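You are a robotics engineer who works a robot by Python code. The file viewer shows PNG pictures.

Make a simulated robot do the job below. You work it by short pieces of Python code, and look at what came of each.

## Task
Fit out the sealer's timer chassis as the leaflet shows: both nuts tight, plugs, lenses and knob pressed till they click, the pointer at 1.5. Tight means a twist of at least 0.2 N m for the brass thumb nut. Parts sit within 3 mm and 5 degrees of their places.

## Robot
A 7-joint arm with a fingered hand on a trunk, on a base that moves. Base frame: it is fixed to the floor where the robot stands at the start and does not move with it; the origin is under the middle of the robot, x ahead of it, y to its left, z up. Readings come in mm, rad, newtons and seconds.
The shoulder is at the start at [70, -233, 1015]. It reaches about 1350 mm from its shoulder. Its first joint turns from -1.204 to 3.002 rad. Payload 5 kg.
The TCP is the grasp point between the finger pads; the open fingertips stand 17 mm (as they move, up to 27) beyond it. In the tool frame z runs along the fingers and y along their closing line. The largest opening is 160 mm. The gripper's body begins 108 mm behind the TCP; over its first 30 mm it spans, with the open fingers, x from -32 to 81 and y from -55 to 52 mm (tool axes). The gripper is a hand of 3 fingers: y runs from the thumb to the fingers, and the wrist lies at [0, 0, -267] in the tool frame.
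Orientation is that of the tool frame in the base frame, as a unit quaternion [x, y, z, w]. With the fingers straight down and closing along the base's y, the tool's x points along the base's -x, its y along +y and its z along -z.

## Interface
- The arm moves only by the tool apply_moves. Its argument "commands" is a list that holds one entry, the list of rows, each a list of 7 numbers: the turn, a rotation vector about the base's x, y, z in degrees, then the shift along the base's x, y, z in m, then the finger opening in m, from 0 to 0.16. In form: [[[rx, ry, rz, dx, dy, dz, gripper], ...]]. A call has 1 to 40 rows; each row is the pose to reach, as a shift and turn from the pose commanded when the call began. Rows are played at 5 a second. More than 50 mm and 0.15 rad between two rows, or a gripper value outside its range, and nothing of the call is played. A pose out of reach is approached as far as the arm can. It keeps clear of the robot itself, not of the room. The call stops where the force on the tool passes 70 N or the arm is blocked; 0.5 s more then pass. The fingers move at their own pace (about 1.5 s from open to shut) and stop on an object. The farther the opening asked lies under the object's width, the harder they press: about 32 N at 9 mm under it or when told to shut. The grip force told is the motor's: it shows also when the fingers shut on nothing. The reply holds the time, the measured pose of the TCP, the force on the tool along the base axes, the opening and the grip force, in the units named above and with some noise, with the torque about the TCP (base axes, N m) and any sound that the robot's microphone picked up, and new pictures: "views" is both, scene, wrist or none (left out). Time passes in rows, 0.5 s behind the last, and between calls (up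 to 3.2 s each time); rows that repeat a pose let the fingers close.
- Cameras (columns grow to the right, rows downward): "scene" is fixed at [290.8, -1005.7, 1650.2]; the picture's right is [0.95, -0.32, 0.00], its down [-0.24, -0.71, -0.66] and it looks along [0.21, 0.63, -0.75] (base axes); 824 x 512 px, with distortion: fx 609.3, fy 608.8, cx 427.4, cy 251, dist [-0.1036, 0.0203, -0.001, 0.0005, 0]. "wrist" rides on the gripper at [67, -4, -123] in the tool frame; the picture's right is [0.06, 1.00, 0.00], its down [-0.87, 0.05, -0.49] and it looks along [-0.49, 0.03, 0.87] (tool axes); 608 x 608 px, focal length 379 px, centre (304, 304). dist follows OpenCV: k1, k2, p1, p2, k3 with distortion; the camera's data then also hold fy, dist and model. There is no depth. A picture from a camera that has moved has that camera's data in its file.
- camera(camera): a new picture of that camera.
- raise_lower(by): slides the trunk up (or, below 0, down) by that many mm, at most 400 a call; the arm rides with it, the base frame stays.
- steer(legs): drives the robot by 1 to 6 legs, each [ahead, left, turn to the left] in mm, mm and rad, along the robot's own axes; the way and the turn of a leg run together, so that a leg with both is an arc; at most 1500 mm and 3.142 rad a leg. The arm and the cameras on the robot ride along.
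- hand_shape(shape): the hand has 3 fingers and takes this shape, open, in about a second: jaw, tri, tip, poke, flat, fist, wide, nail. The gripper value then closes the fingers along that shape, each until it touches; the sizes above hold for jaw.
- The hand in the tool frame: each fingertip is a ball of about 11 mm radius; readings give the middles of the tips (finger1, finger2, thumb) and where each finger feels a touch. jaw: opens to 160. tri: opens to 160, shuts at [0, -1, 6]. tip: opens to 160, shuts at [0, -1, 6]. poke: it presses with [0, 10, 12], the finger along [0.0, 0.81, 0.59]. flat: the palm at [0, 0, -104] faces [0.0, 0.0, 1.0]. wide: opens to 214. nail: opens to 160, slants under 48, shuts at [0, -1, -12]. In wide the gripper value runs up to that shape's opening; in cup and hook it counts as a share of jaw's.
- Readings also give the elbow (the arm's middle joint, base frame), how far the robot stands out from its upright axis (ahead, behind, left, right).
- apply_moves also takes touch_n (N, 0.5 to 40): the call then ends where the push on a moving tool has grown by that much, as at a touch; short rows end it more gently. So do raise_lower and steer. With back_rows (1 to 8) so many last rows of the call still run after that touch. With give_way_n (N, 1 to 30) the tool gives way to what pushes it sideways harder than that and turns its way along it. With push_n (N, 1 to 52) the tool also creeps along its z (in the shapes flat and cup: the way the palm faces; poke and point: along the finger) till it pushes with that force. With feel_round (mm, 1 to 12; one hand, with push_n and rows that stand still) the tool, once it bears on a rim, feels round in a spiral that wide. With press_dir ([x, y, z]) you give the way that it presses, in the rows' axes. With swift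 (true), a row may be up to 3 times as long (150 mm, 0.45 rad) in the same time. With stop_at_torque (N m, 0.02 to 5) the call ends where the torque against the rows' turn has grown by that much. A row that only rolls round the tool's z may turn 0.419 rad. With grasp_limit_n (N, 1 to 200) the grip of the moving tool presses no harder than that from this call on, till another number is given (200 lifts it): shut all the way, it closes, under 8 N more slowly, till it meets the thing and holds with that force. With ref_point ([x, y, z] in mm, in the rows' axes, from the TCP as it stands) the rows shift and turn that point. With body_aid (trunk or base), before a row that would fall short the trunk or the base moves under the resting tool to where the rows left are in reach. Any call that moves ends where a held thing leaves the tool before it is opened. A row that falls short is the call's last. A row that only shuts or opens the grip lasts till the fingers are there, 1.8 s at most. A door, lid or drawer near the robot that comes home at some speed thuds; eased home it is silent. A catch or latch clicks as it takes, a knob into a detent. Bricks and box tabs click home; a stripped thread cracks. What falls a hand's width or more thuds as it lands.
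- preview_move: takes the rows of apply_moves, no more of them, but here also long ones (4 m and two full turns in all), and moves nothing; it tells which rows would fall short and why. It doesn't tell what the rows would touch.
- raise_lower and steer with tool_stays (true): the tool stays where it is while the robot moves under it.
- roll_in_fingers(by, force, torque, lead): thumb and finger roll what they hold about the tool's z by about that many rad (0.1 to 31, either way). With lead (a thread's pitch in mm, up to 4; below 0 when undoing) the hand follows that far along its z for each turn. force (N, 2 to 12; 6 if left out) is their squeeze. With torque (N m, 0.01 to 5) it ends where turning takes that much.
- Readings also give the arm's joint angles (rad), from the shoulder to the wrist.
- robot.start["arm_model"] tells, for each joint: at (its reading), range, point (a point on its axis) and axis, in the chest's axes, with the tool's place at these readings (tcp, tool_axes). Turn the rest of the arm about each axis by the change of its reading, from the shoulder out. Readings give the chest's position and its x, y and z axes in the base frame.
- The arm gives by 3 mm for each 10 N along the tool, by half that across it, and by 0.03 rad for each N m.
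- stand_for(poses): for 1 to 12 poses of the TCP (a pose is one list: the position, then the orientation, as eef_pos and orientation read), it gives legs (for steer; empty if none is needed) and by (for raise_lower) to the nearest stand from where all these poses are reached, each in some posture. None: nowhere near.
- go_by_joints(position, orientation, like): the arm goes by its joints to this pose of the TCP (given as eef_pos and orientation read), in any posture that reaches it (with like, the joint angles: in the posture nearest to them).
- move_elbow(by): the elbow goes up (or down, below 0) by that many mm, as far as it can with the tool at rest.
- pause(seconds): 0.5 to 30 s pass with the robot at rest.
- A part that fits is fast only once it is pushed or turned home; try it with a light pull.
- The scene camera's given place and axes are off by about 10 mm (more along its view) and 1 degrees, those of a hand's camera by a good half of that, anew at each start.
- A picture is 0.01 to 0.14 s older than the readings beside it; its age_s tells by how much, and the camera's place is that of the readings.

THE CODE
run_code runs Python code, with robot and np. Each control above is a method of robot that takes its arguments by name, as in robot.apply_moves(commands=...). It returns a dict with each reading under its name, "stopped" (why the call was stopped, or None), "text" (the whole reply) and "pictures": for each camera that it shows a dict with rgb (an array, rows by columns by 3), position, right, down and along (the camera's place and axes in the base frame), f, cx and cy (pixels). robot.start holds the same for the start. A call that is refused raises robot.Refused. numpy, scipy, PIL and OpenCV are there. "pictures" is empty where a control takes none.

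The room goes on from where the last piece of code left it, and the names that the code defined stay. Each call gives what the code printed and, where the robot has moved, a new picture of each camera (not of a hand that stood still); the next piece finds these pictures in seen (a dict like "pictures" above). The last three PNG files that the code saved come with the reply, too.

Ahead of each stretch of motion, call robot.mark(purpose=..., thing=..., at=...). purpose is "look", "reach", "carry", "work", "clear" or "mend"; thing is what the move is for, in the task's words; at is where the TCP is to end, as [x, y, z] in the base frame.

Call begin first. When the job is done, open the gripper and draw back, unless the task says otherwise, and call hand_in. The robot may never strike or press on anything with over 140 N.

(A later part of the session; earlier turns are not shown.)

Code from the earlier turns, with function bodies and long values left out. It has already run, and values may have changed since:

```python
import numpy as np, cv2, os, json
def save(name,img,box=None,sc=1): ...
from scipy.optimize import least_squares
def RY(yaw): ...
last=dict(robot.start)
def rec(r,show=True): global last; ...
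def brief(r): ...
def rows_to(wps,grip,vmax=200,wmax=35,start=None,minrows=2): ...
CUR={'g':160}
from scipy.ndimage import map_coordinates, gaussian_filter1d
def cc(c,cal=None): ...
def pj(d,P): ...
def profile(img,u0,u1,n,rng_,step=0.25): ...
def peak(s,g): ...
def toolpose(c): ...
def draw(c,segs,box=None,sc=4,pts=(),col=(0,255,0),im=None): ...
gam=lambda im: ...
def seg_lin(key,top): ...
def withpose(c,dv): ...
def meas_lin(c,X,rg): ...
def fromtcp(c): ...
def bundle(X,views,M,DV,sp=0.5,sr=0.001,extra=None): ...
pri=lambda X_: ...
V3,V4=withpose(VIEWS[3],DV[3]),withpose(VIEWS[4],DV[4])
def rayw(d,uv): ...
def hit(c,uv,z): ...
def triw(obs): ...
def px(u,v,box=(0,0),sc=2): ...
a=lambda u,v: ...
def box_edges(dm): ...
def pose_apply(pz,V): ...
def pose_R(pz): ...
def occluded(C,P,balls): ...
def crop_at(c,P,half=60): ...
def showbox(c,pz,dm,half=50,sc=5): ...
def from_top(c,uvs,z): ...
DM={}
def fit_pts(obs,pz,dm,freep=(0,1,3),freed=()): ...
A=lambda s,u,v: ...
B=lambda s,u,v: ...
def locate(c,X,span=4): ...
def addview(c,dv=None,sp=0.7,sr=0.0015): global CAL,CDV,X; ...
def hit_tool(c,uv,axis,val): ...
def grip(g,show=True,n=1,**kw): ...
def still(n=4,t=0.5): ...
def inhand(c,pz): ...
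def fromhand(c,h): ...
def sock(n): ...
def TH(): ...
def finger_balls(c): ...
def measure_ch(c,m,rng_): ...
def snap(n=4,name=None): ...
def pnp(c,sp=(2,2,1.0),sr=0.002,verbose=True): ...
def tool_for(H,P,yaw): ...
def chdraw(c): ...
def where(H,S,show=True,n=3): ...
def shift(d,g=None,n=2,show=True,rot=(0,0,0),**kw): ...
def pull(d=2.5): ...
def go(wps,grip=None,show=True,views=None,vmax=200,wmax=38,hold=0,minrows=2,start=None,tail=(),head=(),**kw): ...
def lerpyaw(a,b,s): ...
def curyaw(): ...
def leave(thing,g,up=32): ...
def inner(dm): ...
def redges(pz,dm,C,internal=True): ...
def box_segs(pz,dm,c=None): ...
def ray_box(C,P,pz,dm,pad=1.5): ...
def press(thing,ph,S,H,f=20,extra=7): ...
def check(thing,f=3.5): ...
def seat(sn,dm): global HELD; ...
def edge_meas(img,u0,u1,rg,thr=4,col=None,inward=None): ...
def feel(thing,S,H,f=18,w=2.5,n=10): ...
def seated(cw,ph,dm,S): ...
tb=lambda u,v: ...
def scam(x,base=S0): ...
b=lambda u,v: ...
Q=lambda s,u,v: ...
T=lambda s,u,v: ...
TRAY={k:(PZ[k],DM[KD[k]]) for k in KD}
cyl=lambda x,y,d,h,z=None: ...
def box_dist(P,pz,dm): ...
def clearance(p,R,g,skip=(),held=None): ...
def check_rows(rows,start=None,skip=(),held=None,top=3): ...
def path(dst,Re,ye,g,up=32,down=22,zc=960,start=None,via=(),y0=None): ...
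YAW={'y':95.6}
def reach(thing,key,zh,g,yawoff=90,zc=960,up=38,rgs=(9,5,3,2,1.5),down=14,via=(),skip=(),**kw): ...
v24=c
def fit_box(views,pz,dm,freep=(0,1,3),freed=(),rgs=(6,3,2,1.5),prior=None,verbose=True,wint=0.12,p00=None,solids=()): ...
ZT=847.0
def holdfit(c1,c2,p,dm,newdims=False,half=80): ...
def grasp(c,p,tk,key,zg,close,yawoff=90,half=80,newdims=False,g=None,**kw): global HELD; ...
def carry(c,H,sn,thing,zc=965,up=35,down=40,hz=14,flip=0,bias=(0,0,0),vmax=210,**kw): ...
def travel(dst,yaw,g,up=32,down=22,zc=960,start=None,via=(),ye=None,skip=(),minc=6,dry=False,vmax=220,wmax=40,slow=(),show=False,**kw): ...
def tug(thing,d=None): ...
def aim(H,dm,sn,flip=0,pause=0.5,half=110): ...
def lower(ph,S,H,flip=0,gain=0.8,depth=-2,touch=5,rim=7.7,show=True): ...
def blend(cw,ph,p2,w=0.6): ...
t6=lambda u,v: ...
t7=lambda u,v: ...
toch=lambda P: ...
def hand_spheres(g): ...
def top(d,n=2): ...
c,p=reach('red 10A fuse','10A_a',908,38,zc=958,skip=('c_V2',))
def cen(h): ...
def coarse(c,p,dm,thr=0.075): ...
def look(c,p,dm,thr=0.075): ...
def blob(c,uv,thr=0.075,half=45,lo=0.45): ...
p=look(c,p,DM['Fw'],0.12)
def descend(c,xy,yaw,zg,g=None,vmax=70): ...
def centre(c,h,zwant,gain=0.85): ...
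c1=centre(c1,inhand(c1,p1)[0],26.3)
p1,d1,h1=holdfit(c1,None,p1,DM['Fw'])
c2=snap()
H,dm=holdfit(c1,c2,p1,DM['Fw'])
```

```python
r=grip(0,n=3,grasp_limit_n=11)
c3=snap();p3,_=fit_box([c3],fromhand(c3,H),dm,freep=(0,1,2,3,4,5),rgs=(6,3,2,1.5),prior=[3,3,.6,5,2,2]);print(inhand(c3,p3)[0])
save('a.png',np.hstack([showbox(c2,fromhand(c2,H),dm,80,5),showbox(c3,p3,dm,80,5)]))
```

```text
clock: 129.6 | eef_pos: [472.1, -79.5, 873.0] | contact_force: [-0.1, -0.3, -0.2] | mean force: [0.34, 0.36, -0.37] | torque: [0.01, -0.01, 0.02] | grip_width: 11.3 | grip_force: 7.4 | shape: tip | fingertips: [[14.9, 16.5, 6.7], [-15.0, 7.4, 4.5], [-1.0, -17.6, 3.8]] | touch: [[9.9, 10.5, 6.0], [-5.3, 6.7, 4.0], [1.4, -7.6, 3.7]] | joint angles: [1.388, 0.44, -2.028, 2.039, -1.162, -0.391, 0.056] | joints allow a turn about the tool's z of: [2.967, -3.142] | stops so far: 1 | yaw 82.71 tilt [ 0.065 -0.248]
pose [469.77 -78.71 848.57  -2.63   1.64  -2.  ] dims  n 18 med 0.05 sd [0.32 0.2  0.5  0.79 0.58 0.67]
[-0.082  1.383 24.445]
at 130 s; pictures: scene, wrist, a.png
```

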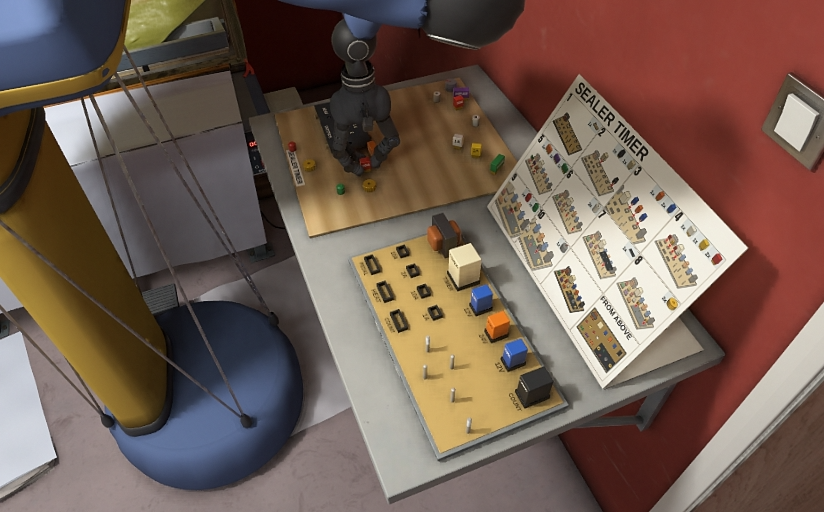

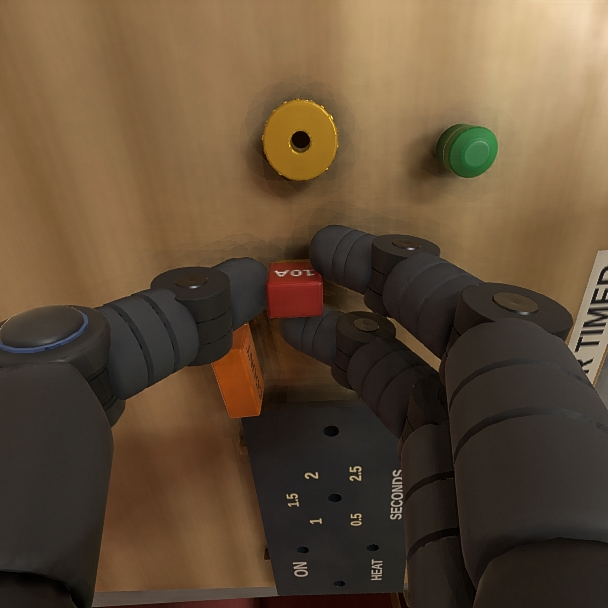

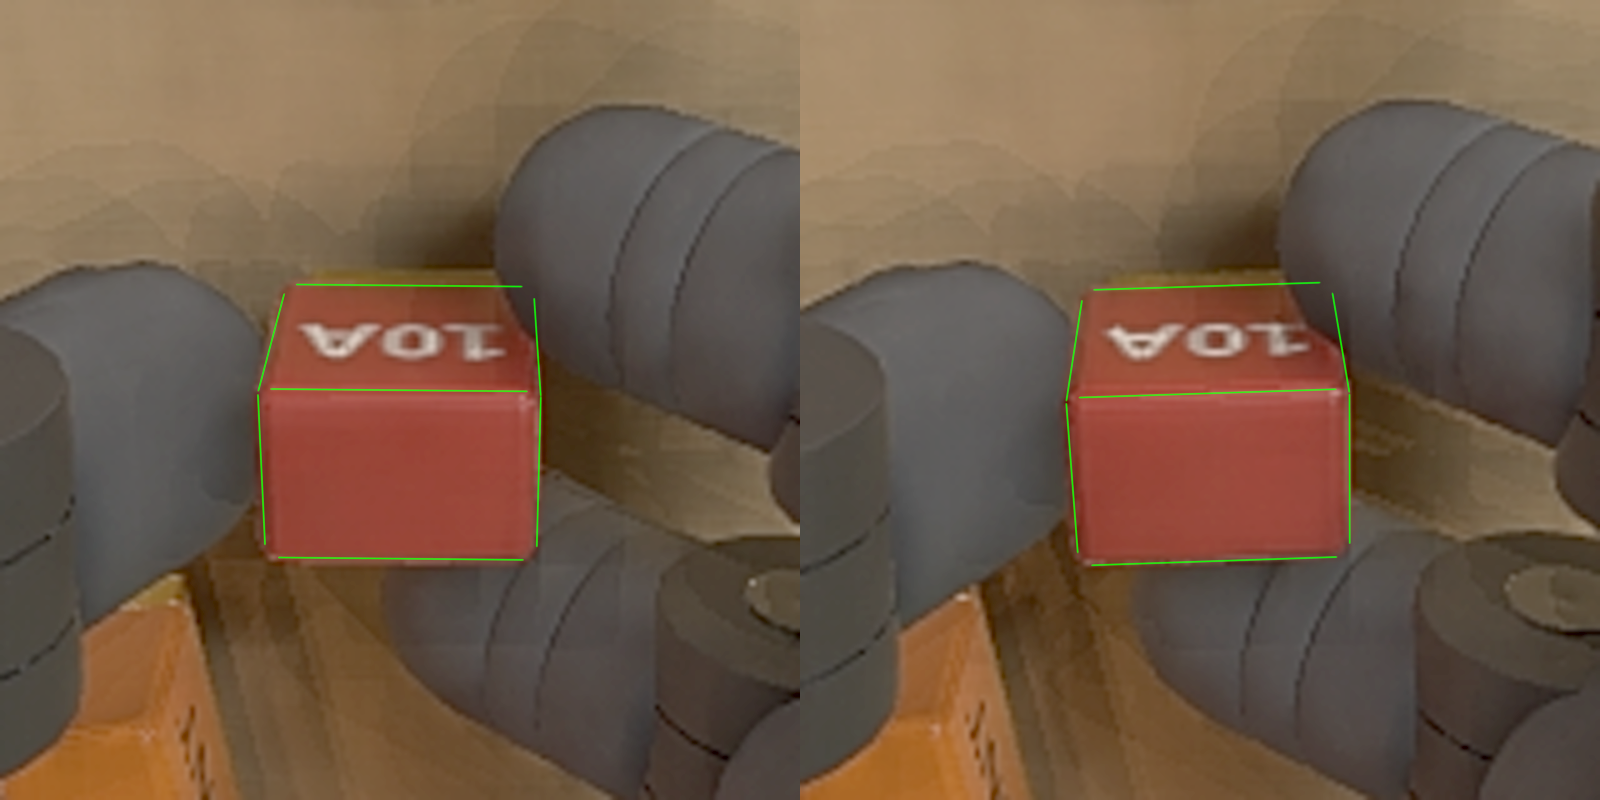

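```python
H=inhand(c3,p3);HELD=(H,dm[:4]);TRAY.pop('10A_a')
r=carry(c3,H,'F3','red 10A fuse',zc=938,up=30,down=30,hz=15,flip=-90,slow=(6,4,3,2),minc=3)
print(brief(r))
cw,ph,p2=aim(H,dm,'F3',flip=-90,half=90)
p2,_=fit_box([cw],ph,dm,freep=(0,1,2,3,4,5),rgs=(4,3,2,1.5),prior=[2,2,.5,4,1.5,1.5]);print(p2-ph)
save('b.png',showbox(cw,p2,dm,70,7))
```

```text
20 rows [('t_PC', 9.2), ('t_nut1', 19.5), ('c_TIMER', 23.6)] every row is in reach
clock: 133.9 | eef_pos: [481.4, -418.8, 888.4] | contact_force: [0.5, 0.2, 0.1] | torque: [0.0, 0.0, -0.03] | grip_width: 10.6 | grip_force: 7.6 | shape: tip | fingertips: [[15.3, 16.2, 5.7], [-15.0, 7.4, 4.5], [-1.0, -17.6, 3.8]] | touch: [[8.9, 10.9, 5.1], [-5.8, 7.1, 4.6], [0.1, -8.2, 4.1]] | joint angles: [1.415, 1.084, -1.995, 2.007, -1.084, -0.255, 0.822] | joints allow a turn about the tool's z of: [2.094, -3.84] | stops so far: 1 | yaw -0.80 tilt [-1.935  1.732]
pnp n 27 dv [-0.022 -0.025  0.041  0.676 -0.541 -0.102] sd [0.076 0.086 0.166] med px 0.13
   off [ 0.488 -1.004 11.266] yaw -0.23 tilt [0.079 0.104] | refit differs by [-0.057 -0.102  0.227  0.386 -0.33  -0.117] rd [ 481.4 -418.9  888.7]
pose [ 478.81 -415.93  864.27  -85.64   -2.74    1.06] dims  n 16 med 0.14 sd [0.28 0.29 0.46 0.96 1.05 0.67]
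[-1.86   0.289  0.288  0.474 -2.82   0.956]
at 134 s; pictures: scene, wrist, a.png, b.png
```

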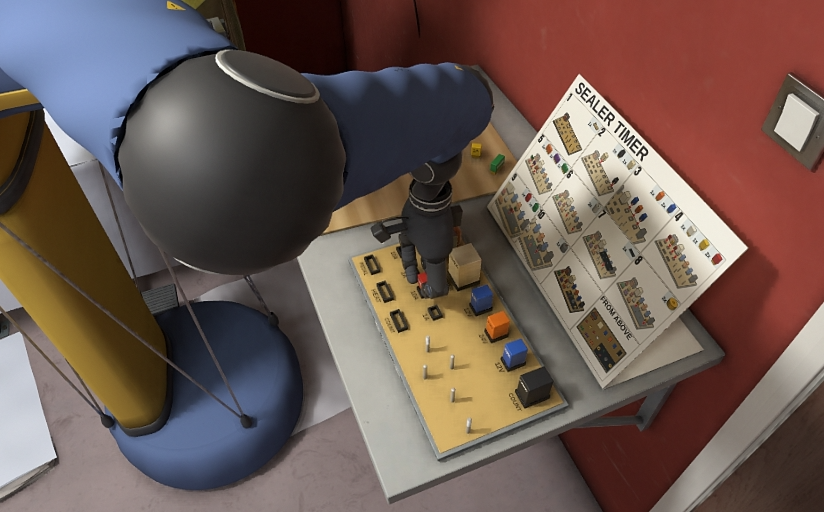

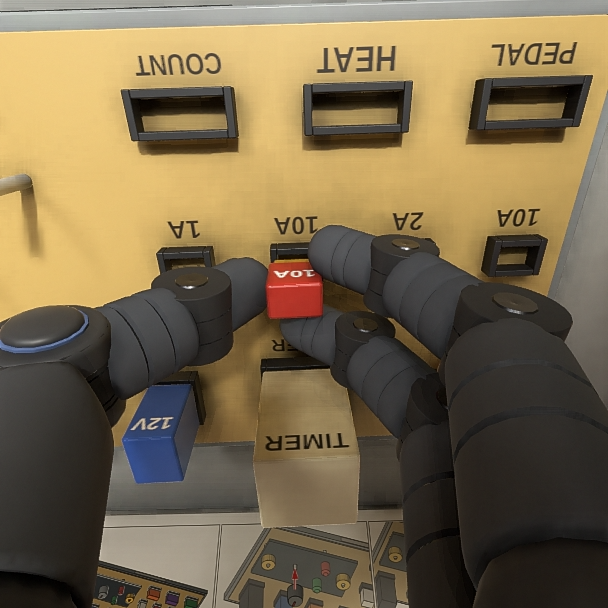

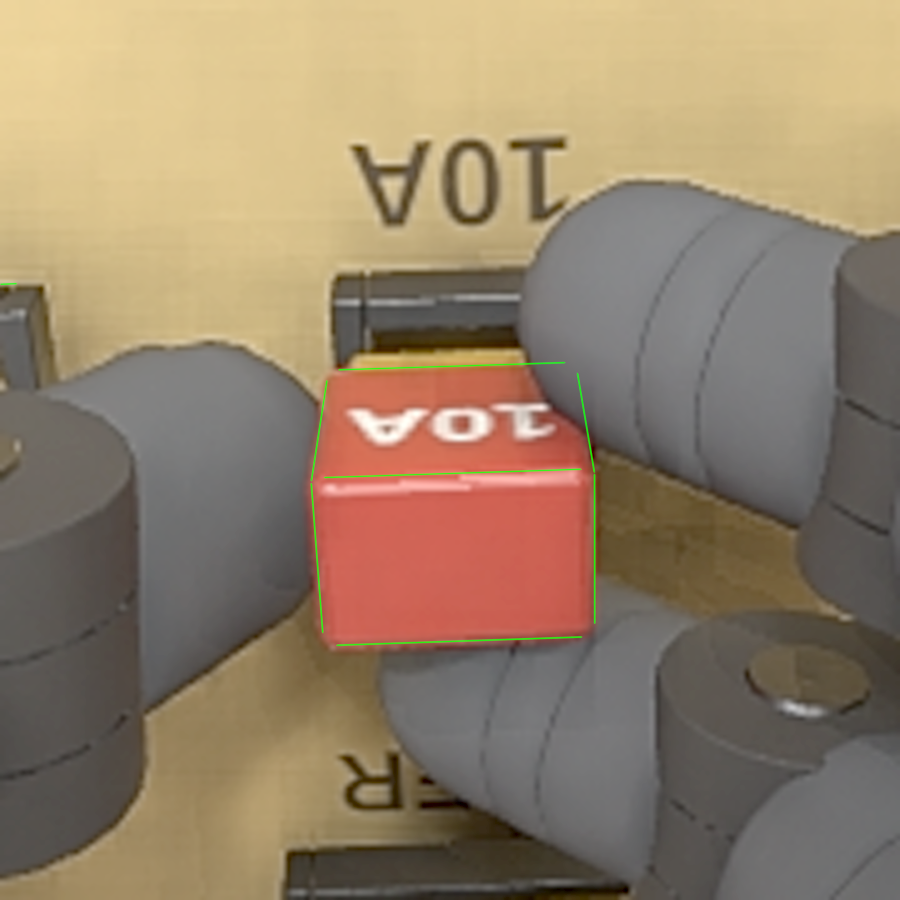

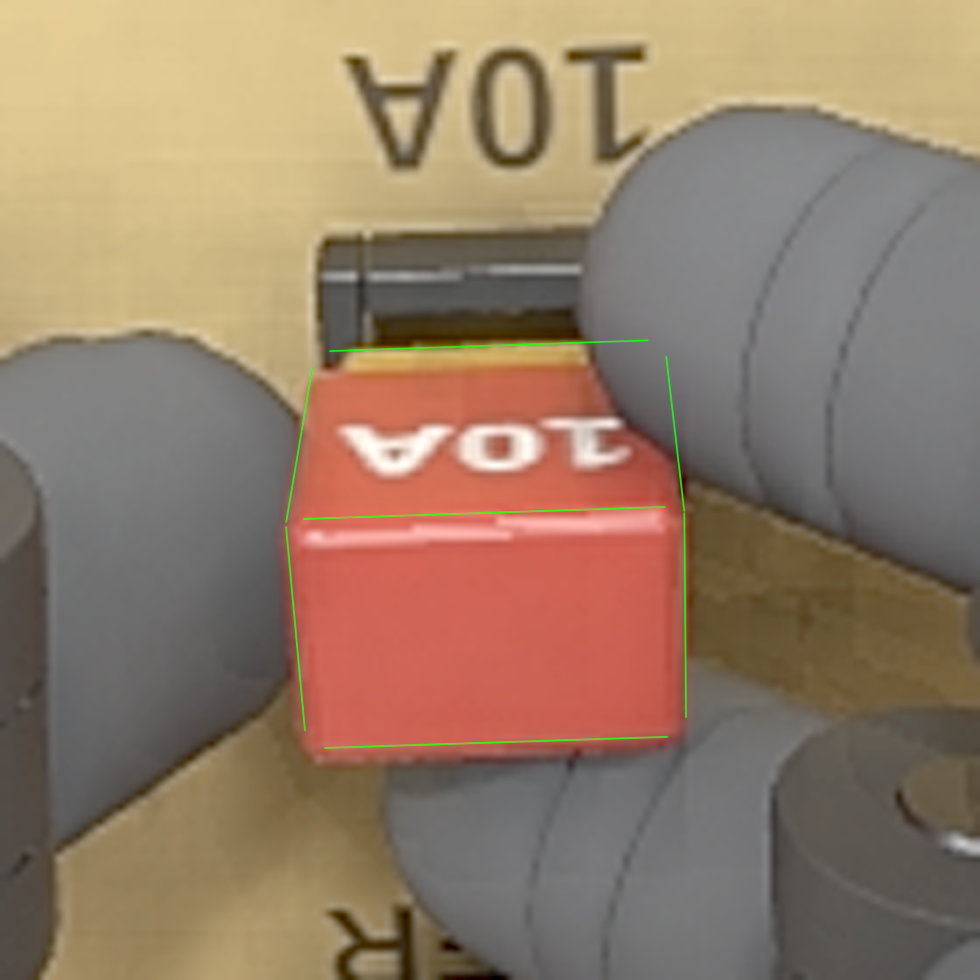

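```python
cw,ph=lower(ph,sock('F3'),H,flip=-90,touch=3)
save('a.png',showbox(cw,ph,dm,70,7));print(last['fingertips'],last['grip_force'])
```

```text
lower: asked [-0.39  0.8 ] [-0.1, -0.4, 1.5] None stopped in row 9: 
pnp n 27 dv [-0.012 -0.043  0.036  1.083 -0.853 -1.269] sd [0.067 0.074 0.166] med px 0.11
   off [1.036 0.319 5.367] yaw -90.23 tilt [0.071 0.086] | cam [ 480.873 -416.189  883.735] rd [ 482.7 -417.   882.6]
[[15.3, 16.2, 5.7], [-14.7, 6.5, 6.0], [0.6, -16.3, 3.9]] 10.8
at 137 s; pictures: scene, wrist, a.png
```

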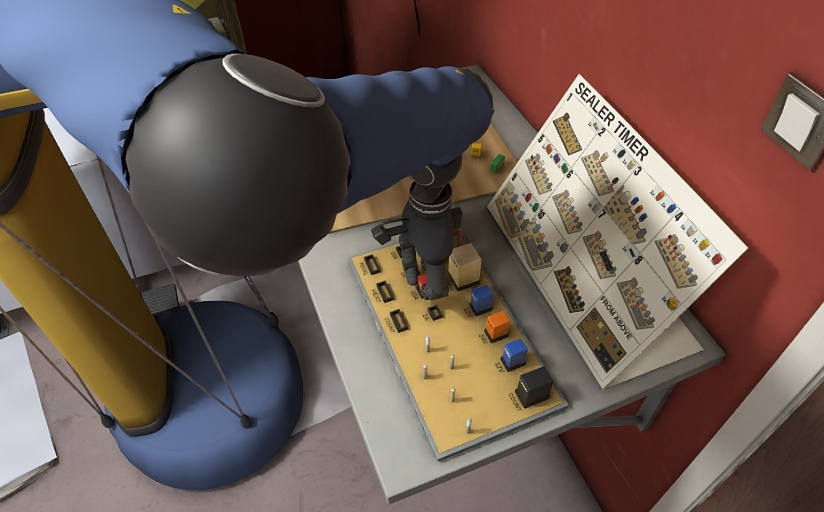

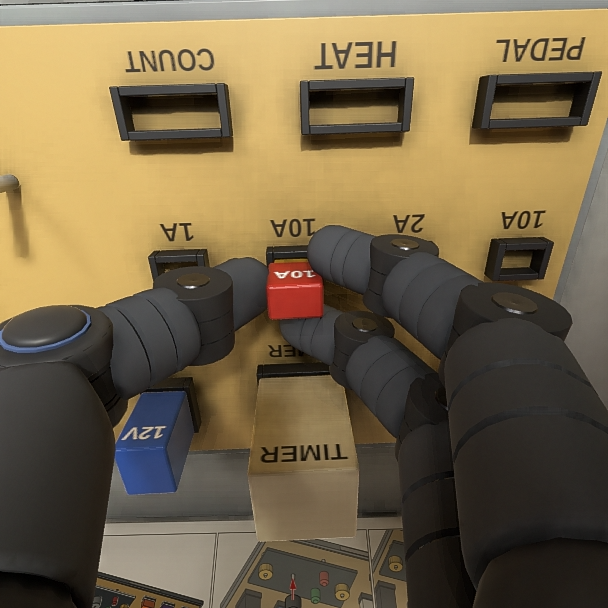

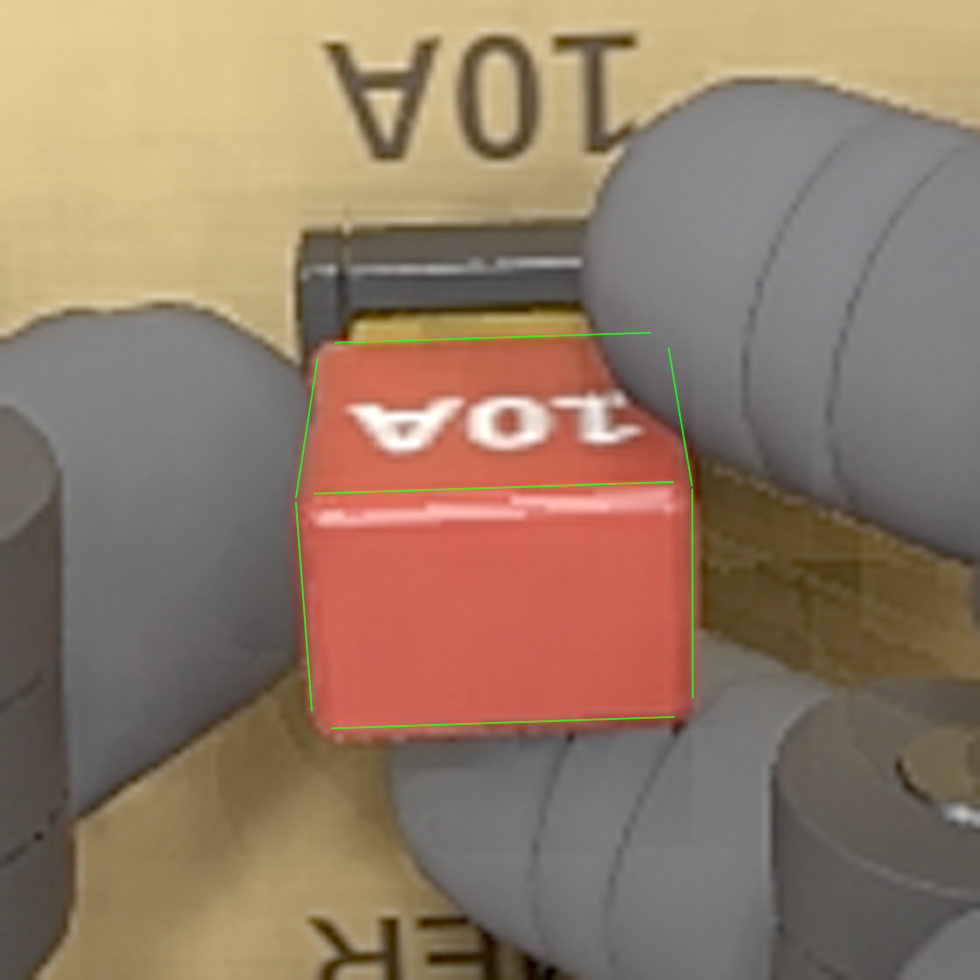

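```python
r,cw,ph=press('10A fuse',ph,sock('F3'),H,f=15,extra=5)
print(brief(r))
p=seated(cw,ph,dm,sock('F3'))
```

```text
press: [-3.2, -0.8, 11.7] snap None 10.9
pnp n 22 dv [-0.151 -0.004  0.039  0.185 -0.638 -0.608] sd [0.051 0.083 0.153] med px 0.1
   off [ 0.641  0.07  -2.317] yaw -90.18 tilt [-0.115  0.053] | cam [ 481.454 -416.636  875.391] rd [ 482.  -417.6  874.9]
clock: 137.9 | eef_pos: [482.0, -417.6, 874.9] | contact_force: [-3.2, -0.8, 11.7] | torque: [0.03, 0.09, 0.02] | grip_width: 10.9 | grip_force: 11.4 | shape: tip | fingertips: [[15.3, 16.2, 5.7], [-15.8, 5.3, 4.6], [-0.7, -16.4, 2.7]] | touch: [[8.9, 12.1, 5.0], [-6.5, 5.5, 3.4], [0.4, -7.6, 3.7]] | joint angles: [1.389, 1.073, -1.991, 1.984, -1.066, -0.262, 0.808] | joints allow a turn about the tool's z of: [2.269, -3.84] | heard: snap | stops so far: 1 | yaw -0.80 tilt [-2.164  1.733]
   by picture [-0.642  0.591  1.556] [-86.484  -2.113   0.576]
at 138 s; pictures: scene, wrist, a.png
```

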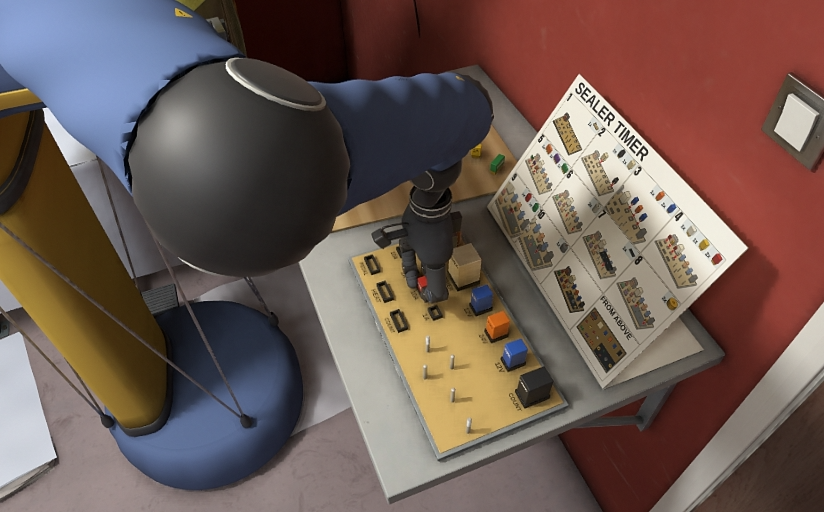

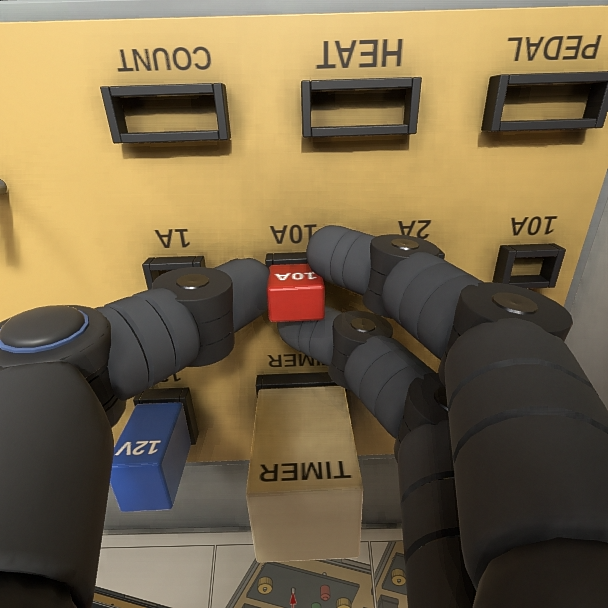

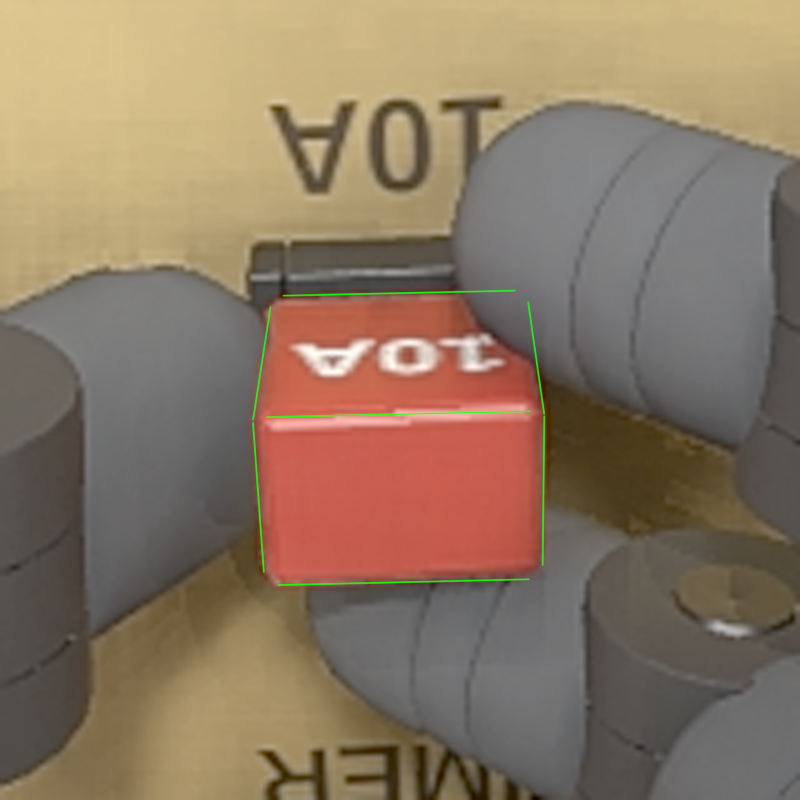

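```python
def reach(thing,key,zh,g,yawoff=90,zc=960,up=38,down=24,via=(),skip=(),thr=0.12,fit=True,slow=(6,4,2),**kw):
    p,dm=TRAY[key]
    robot.mark(purpose='reach',thing=thing,at=[float(p[0]),float(p[1]),float(ZT+dm[3]-4)])
    r=travel((p[0],p[1],zh),p[3]+yawoff,g,zc=zc,up=up,down=down,via=via,skip=skip,slow=slow,**kw)
    if r['stopped'] or 'heard' in r: print(r['text'])
    c=still();print(last['joint angles'],last['grip_width'])
    if not fit: return c,p
    p=p.copy();p[2]=ZT
    return c,look(c,p,dm,thr)
tug('10A fuse');seat('F3',DM['F']);leave('red 10A fuse',34)
print(last['fingertips'],last.get('touch'),last['contact_force'],last.get('heard'))
c,p=reach('second red 10A fuse','10A_b',906,34,zc=950,up=36,skip=('c_F3',))
```

```text
pull: force [0.87, -0.52, -6.23] [2.0, -1.2, -6.0] dz 3.3 None None
[[15.1, 28.1, 6.6], [-14.8, 29.2, 6.7], [-0.5, -28.1, 3.7]] [None, None, [-7.0, -35.2, 14.1]] [-0.4, 0.5, 0.9] None
19 rows [('t_10A_b', 18.9), ('c_coil', 21.4), ('t_HEAT', 21.5)] every row is in reach
[1.496, 0.108, -1.988, 1.401, -1.141, -0.009, -0.33] 33.4
coarse [722.5  63. ] area ratio 0.83
pose [722.27  61.95 847.     4.8    0.     0.  ] dims  n 22 med 0.12 sd [0.08 0.05 0.58]
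at 146 s; pictures: scene, wrist, a.png
```

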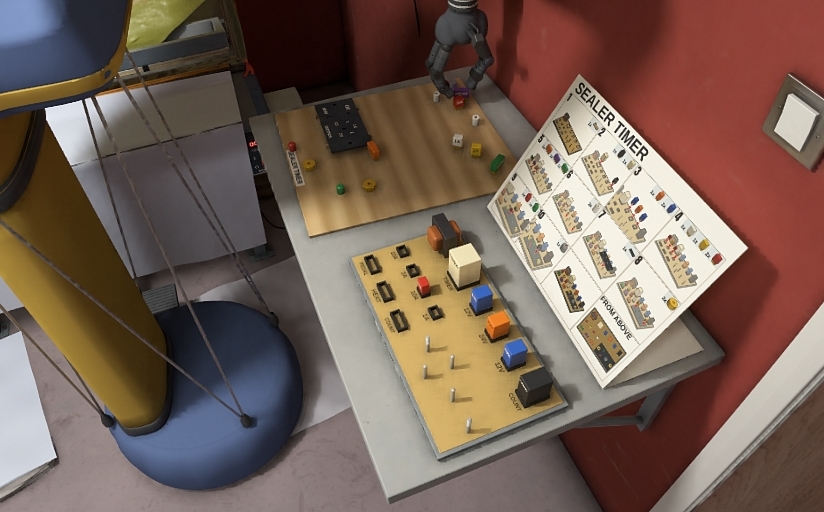

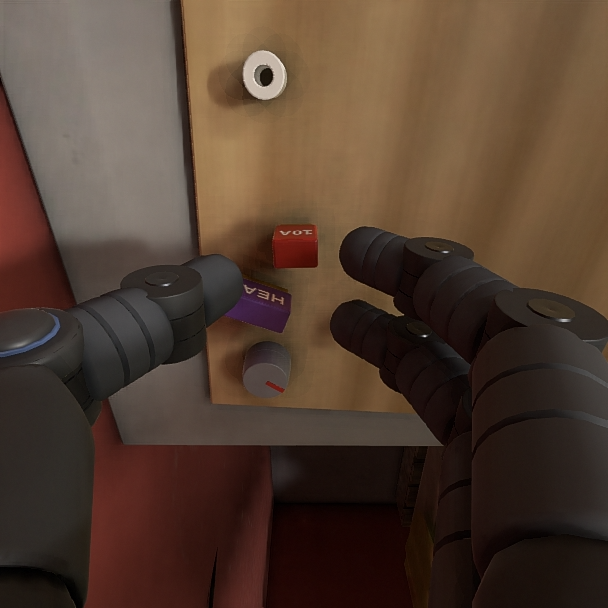

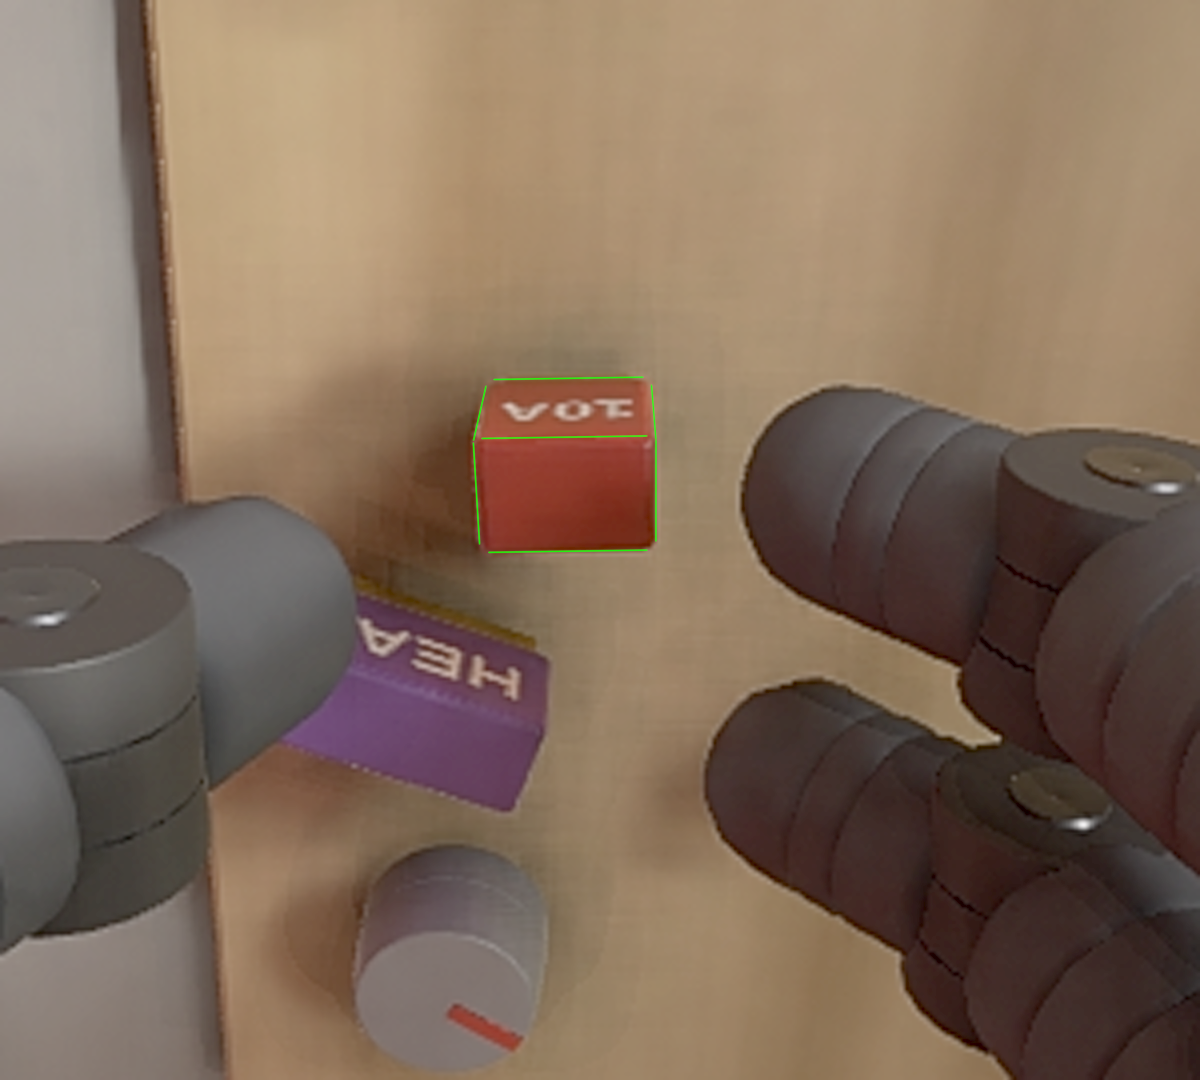

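```python
vF=c
q,_=fit_box([c],TRAY['HEAT'][0]+[-2,-4,-.5,0,0,0],DM['P'],rgs=(6,3,2,1.5));TRAY['HEAT']=(q,DM['P'])
print('sp1',hit(c,(265,76),867),triw([(c,(265,76)),(v24,(350.5,462))]),'knob',triw([(c,px(447,1001,(154,130),4)),(V3,px(697,1148,(225,365),5))]))
save('b.png',gam(draw(c,box_segs(q,DM['P'],c),(190,250,330,410),6)))
cl=clearance(np.r_[p[:2],873.5],RY(p[3]+90),32,('t_10A_b',));print(top(cl,3));assert min(cl.values())>3
c1=descend(c,p[:2],p[3]+90,873.3,32)
p1,d1,h1=holdfit(c1,None,coarse(c1,p,DM['Fw'],.12),DM['Fw']);print(h1[0])
```

```text
pose [742.08  94.13 847.    73.21   0.     0.  ] dims  n 20 med 0.13 sd [0.09 0.07 0.47]
sp1 [737.511  -4.966 867.   ] (array([738.139,  -5.271, 868.358]), [array([-2.008, -1.224]), array([ 1.107, -0.251])]) knob (array([734.469, 142.72 , 867.534]), [array([0.567, 0.558]), array([-0.294, -0.144])])
[('t_HEAT', 6.0), ('t_sp2', 13.5), ('wall', 40.2)]
coarse [721.9  61.8] area ratio 0.93
pose [722.09  61.39 847.     5.73   0.     0.  ] dims [20.   14.    7.5  28.9   1.   -0.09] n 33 med 0.13 sd [0.04 0.05 0.5  0.03]
[ 0.001 -1.318 25.62 ]
at 147 s; pictures: scene, wrist, b.png
```

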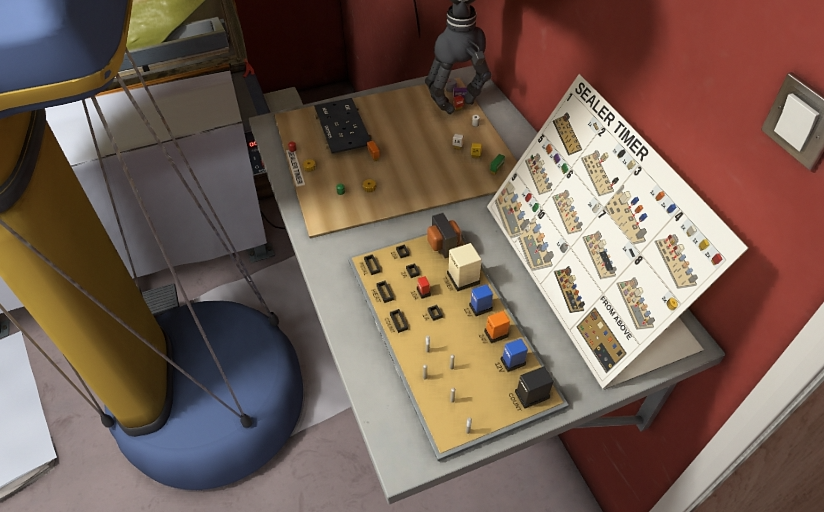

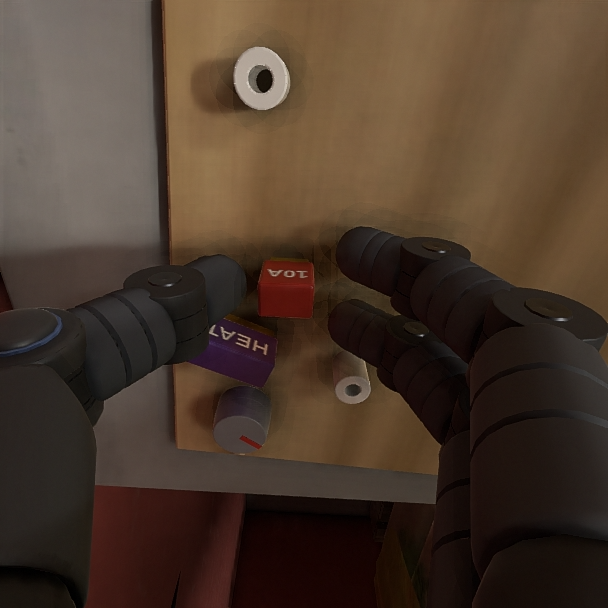

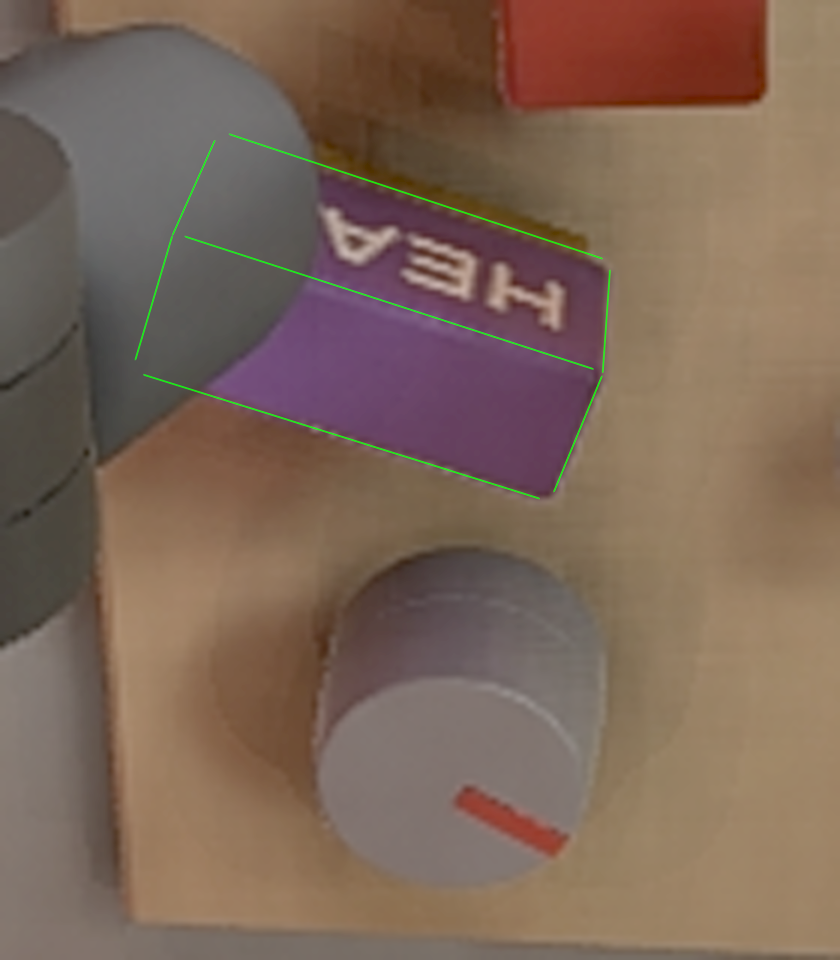

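```python
vF2=c1
r=grip(0,n=1,grasp_limit_n=6,show=False)
r=grip(0,n=3,grasp_limit_n=11)
c2=snap()
def holdfit2(c1,c2,p1,d1,yaws=(0,-5,5),thr=.12,half=80):
    best=None;h1=inhand(c1,p1)
    p0=coarse(c2,fromhand(c2,h1)+[0,0,1.2,0,0,0],d1,thr)
    p2,_=fit_box([c2],p0,d1,freep=(0,1,3),rgs=(4,3),verbose=False)
    p2,_=fit_box([c2],p2,d1,freep=(0,1,2,3,4,5),rgs=(3,2,1.5),prior=[3,3,.6,5,2,2]);h2=inhand(c2,p2);print('before',h1[0],'after',h2[0])
    save('b.png',np.hstack([showbox(c1,p1,d1,half,5),showbox(c2,p2,d1,half,5)]));return h2
H=holdfit2(c1,c2,p1,d1);dm=d1
```

```text
clock: 149.5 | eef_pos: [722.3, 61.0, 872.1] | contact_force: [-0.4, -0.4, 0.5] | mean force: [-0.09, -0.08, -0.02] | torque: [0.02, 0.01, -0.04] | grip_width: 9.5 | grip_force: 8.2 | shape: tip | fingertips: [[15.0, 19.1, 6.1], [-14.6, 6.5, 5.3], [0.8, -14.6, 4.8]] | touch: [[8.2, 14.4, 5.0], [-6.2, 6.9, 4.7], [0.7, -4.2, 3.5]] | joint angles: [1.459, 0.098, -2.019, 1.37, -1.1, -0.028, -0.424] | joints allow a turn about the tool's z of: [3.665, -2.793] | stops so far: 1 | yaw 95.11 tilt [ 0.007 -0.162]
coarse [716.1  61.5] area ratio 0.9
pose [717.13  59.35 848.97   9.88  -0.73  -2.67] dims  n 16 med 0.11 sd [0.31 0.36 0.48 0.79 1.42 0.71]
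before [ 0.001 -1.318 25.62 ] after [ 1.659  3.728 23.763]
at 150 s; pictures: scene, wrist, b.png
```

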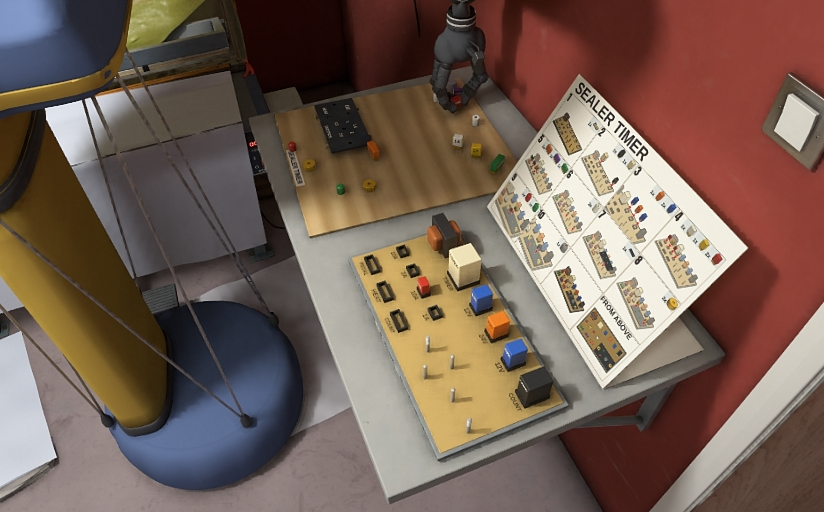

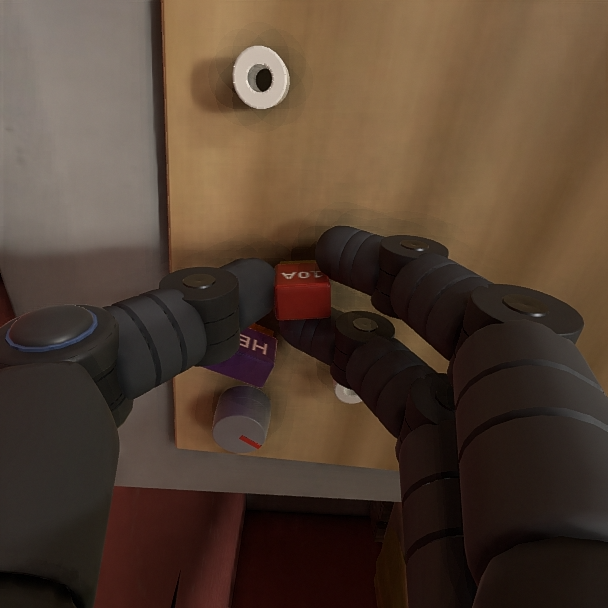

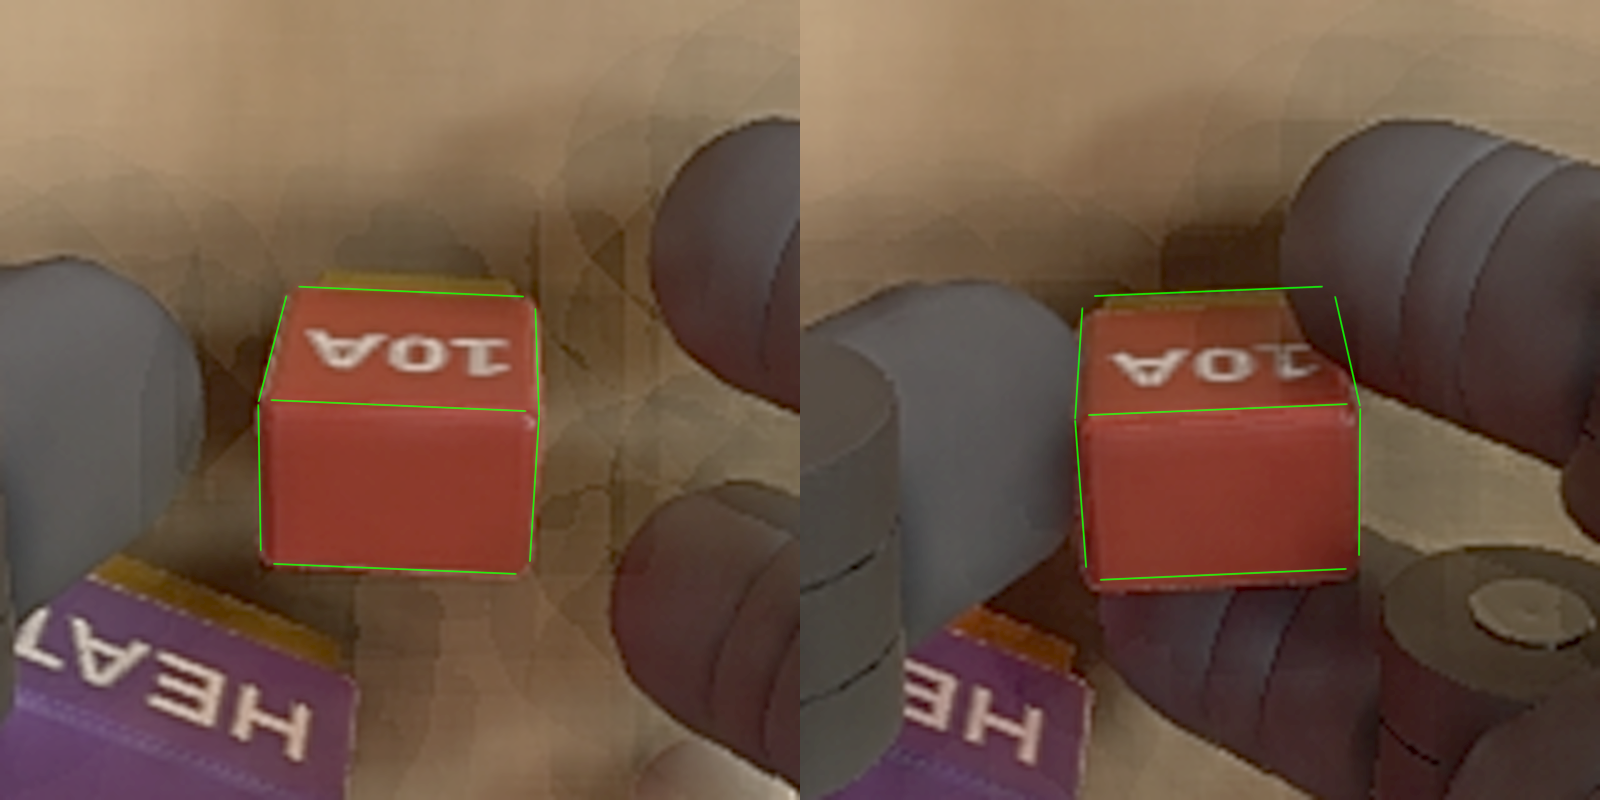

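```python
def sil_meas(img,u0,u1,uo,rg,ref):
    t=u1-u0;L=np.linalg.norm(t)
    if L<2: return None
    t=t/L;n=np.array([-t[1],t[0]]);n*=np.sign(n@uo)
    s,pr=profile(img,u0,u1,n,rg+3)
    if s is None: return None
    I=pr.sum(1,keepdims=True)+40;F=np.c_[pr/I*3,0.25*np.log(I)];f=np.linalg.norm(F-ref,axis=1)
    gc=gaussian_filter1d(f,3,order=1);fin=np.interp(s-1.8,s,f);sc=gc/(1+(fin/0.22)**2);k=np.abs(s)<=rg
    p=peak(s[k],sc[k])
    if p is None or sc[k].max()<0.002: return None
    k1=np.abs(s-p)<=1.0;p1=peak(s[k1],gc[k1]);p=p if p1 is None else p1
    g=np.linalg.norm(gaussian_filter1d(pr,2.5,axis=0,order=1)*4,axis=1);k2=np.abs(s-p)<=1.0;p2=peak(s[k2],g[k2])
    if p2 is not None: p=(p2+p)/2
    if g[k2].max()<3: return None
    return (u0+u1)/2+p*n,n,g[k2].max()
def fit_box(views,pz,dm,freep=(0,1,3),freed=(),rgs=(6,3,2,1.5),prior=None,verbose=True,wint=0.1,p00=None,solids=()):
    pz=np.array(pz,float);dm=np.array(dm,float);dm=np.r_[dm,0] if len(dm)==5 else dm
    freep=list(freep);freed=list(freed);p00=pz.copy() if p00 is None else p00;d00=dm.copy()
    imgs=[(255*(c['rgb']/255.)**0.7).astype(np.float32) for c in views];ds=[cc(c) for c in views];balls=[[(q,r-1.5) for q,r in finger_balls(c)] for c in views]
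    for rg in rgs:
        MS=[]
        for vi,(d,img) in enumerate(zip(ds,imgs)):
            Vw,E=redges(pz,dm,d['position']);u,v=pj(d,pose_apply(pz,[0,0,dm[3]]))[0].round().astype(int)
            col=np.median(img[max(v-3,0):v+4,max(u-3,0):u+4].reshape(-1,3),0);ref=np.r_[col/(col.sum()+40)*3,0.25*np.log(col.sum()+40)]
            for i,j,o,sil in E:
                L=np.linalg.norm(np.diff(pj(d,Vw[[i,j]]),axis=0));k=int(np.clip(L/6,1,7));ss=np.linspace(0.04,0.96,k+1);rr=dm[4]+sil*dm[5]
                for s0,s1 in zip(ss[:-1],ss[1:]):
                    A=Vw[i]+(Vw[j]-Vw[i])*s0+o*rr;B=Vw[i]+(Vw[j]-Vw[i])*s1+o*rr
                    if occluded(d['position'],(A+B)/2-(A-d['position'])*0.035,balls[vi]) or any(ray_box(d['position'],(A+B)/2,*bx) for bx in solids): continue
                    u=pj(d,np.array([A,B,A+o]));mm=sil_meas(img,u[0],u[1],u[2]-u[0],rg,ref) if sil else edge_meas(img,u[0],u[1],rg)
                    if mm: MS.append((vi,i,j,(s0+s1)/2,mm[0],mm[1],(1 if sil else wint)*min(1,mm[2]/10),o,float(sil)))
        vi=np.array([a[0] for a in MS]);I=[a[1] for a in MS];J=[a[2] for a in MS];S=np.array([a[3] for a in MS])[:,None];U=np.array([a[4] for a in MS]);N=np.array([a[5] for a in MS]);Wt=np.array([a[6] for a in MS]);O=np.array([a[7] for a in MS]);SL=np.array([a[8] for a in MS])[:,None]
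        def un(x):
            p=pz.copy();q=dm.copy();p[freep]=x[:len(freep)];q[freed]=x[len(freep):];return p,q
        def res(x):
            p,q=un(x);Vw=pose_apply(p,box_edges(inner(q))[0]);P=Vw[I]*(1-S)+Vw[J]*S+O*(q[4]+SL*q[5]);u=np.zeros((len(P),2))
            for k,d in enumerate(ds): u[vi==k]=pj(d,P[vi==k])
            e=((u-U)*N).sum(1)*Wt;f=max(0.35,rg/3);e=np.sign(e)*f*np.sqrt(np.log1p((e/f)**2))
            return np.r_[e,(p-p00)*(0.3/np.array(prior) if prior is not None else 0.003),(q-d00)*0.02]
        s=least_squares(res,np.r_[pz[freep],dm[freed]]);pz,dm=un(s.x)
    sd=np.sqrt(np.diag(np.linalg.pinv(s.jac.T@s.jac)))*0.3
    if verbose: print('pose',pz.round(2),'dims',dm.round(2) if freed else '','n',len(MS),'med',np.median(np.abs(s.fun[:len(MS)])).round(2),'sd',sd.round(2))
    return pz,dm
p1,d1,h1=holdfit(c1,None,p1,DM['Fw'])
H=holdfit2(c1,c2,p1,d1);dm=d1
```

```text
pose [722.14  61.36 847.     5.33   0.     0.  ] dims [20.   14.    7.5  28.9   1.   -0.12] n 34 med 0.12 sd [0.04 0.04 0.38 0.03]
coarse [716.3  61.5] area ratio 0.89
pose [716.77  60.5  849.54  10.38   0.39  -2.35] dims  n 24 med 0.11 sd [0.28 0.2  0.45 0.69 0.57 0.63]
before [ 0.028 -1.368 25.62 ] after [ 0.476  3.99  23.193]
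at 150 s; pictures: b.png
```

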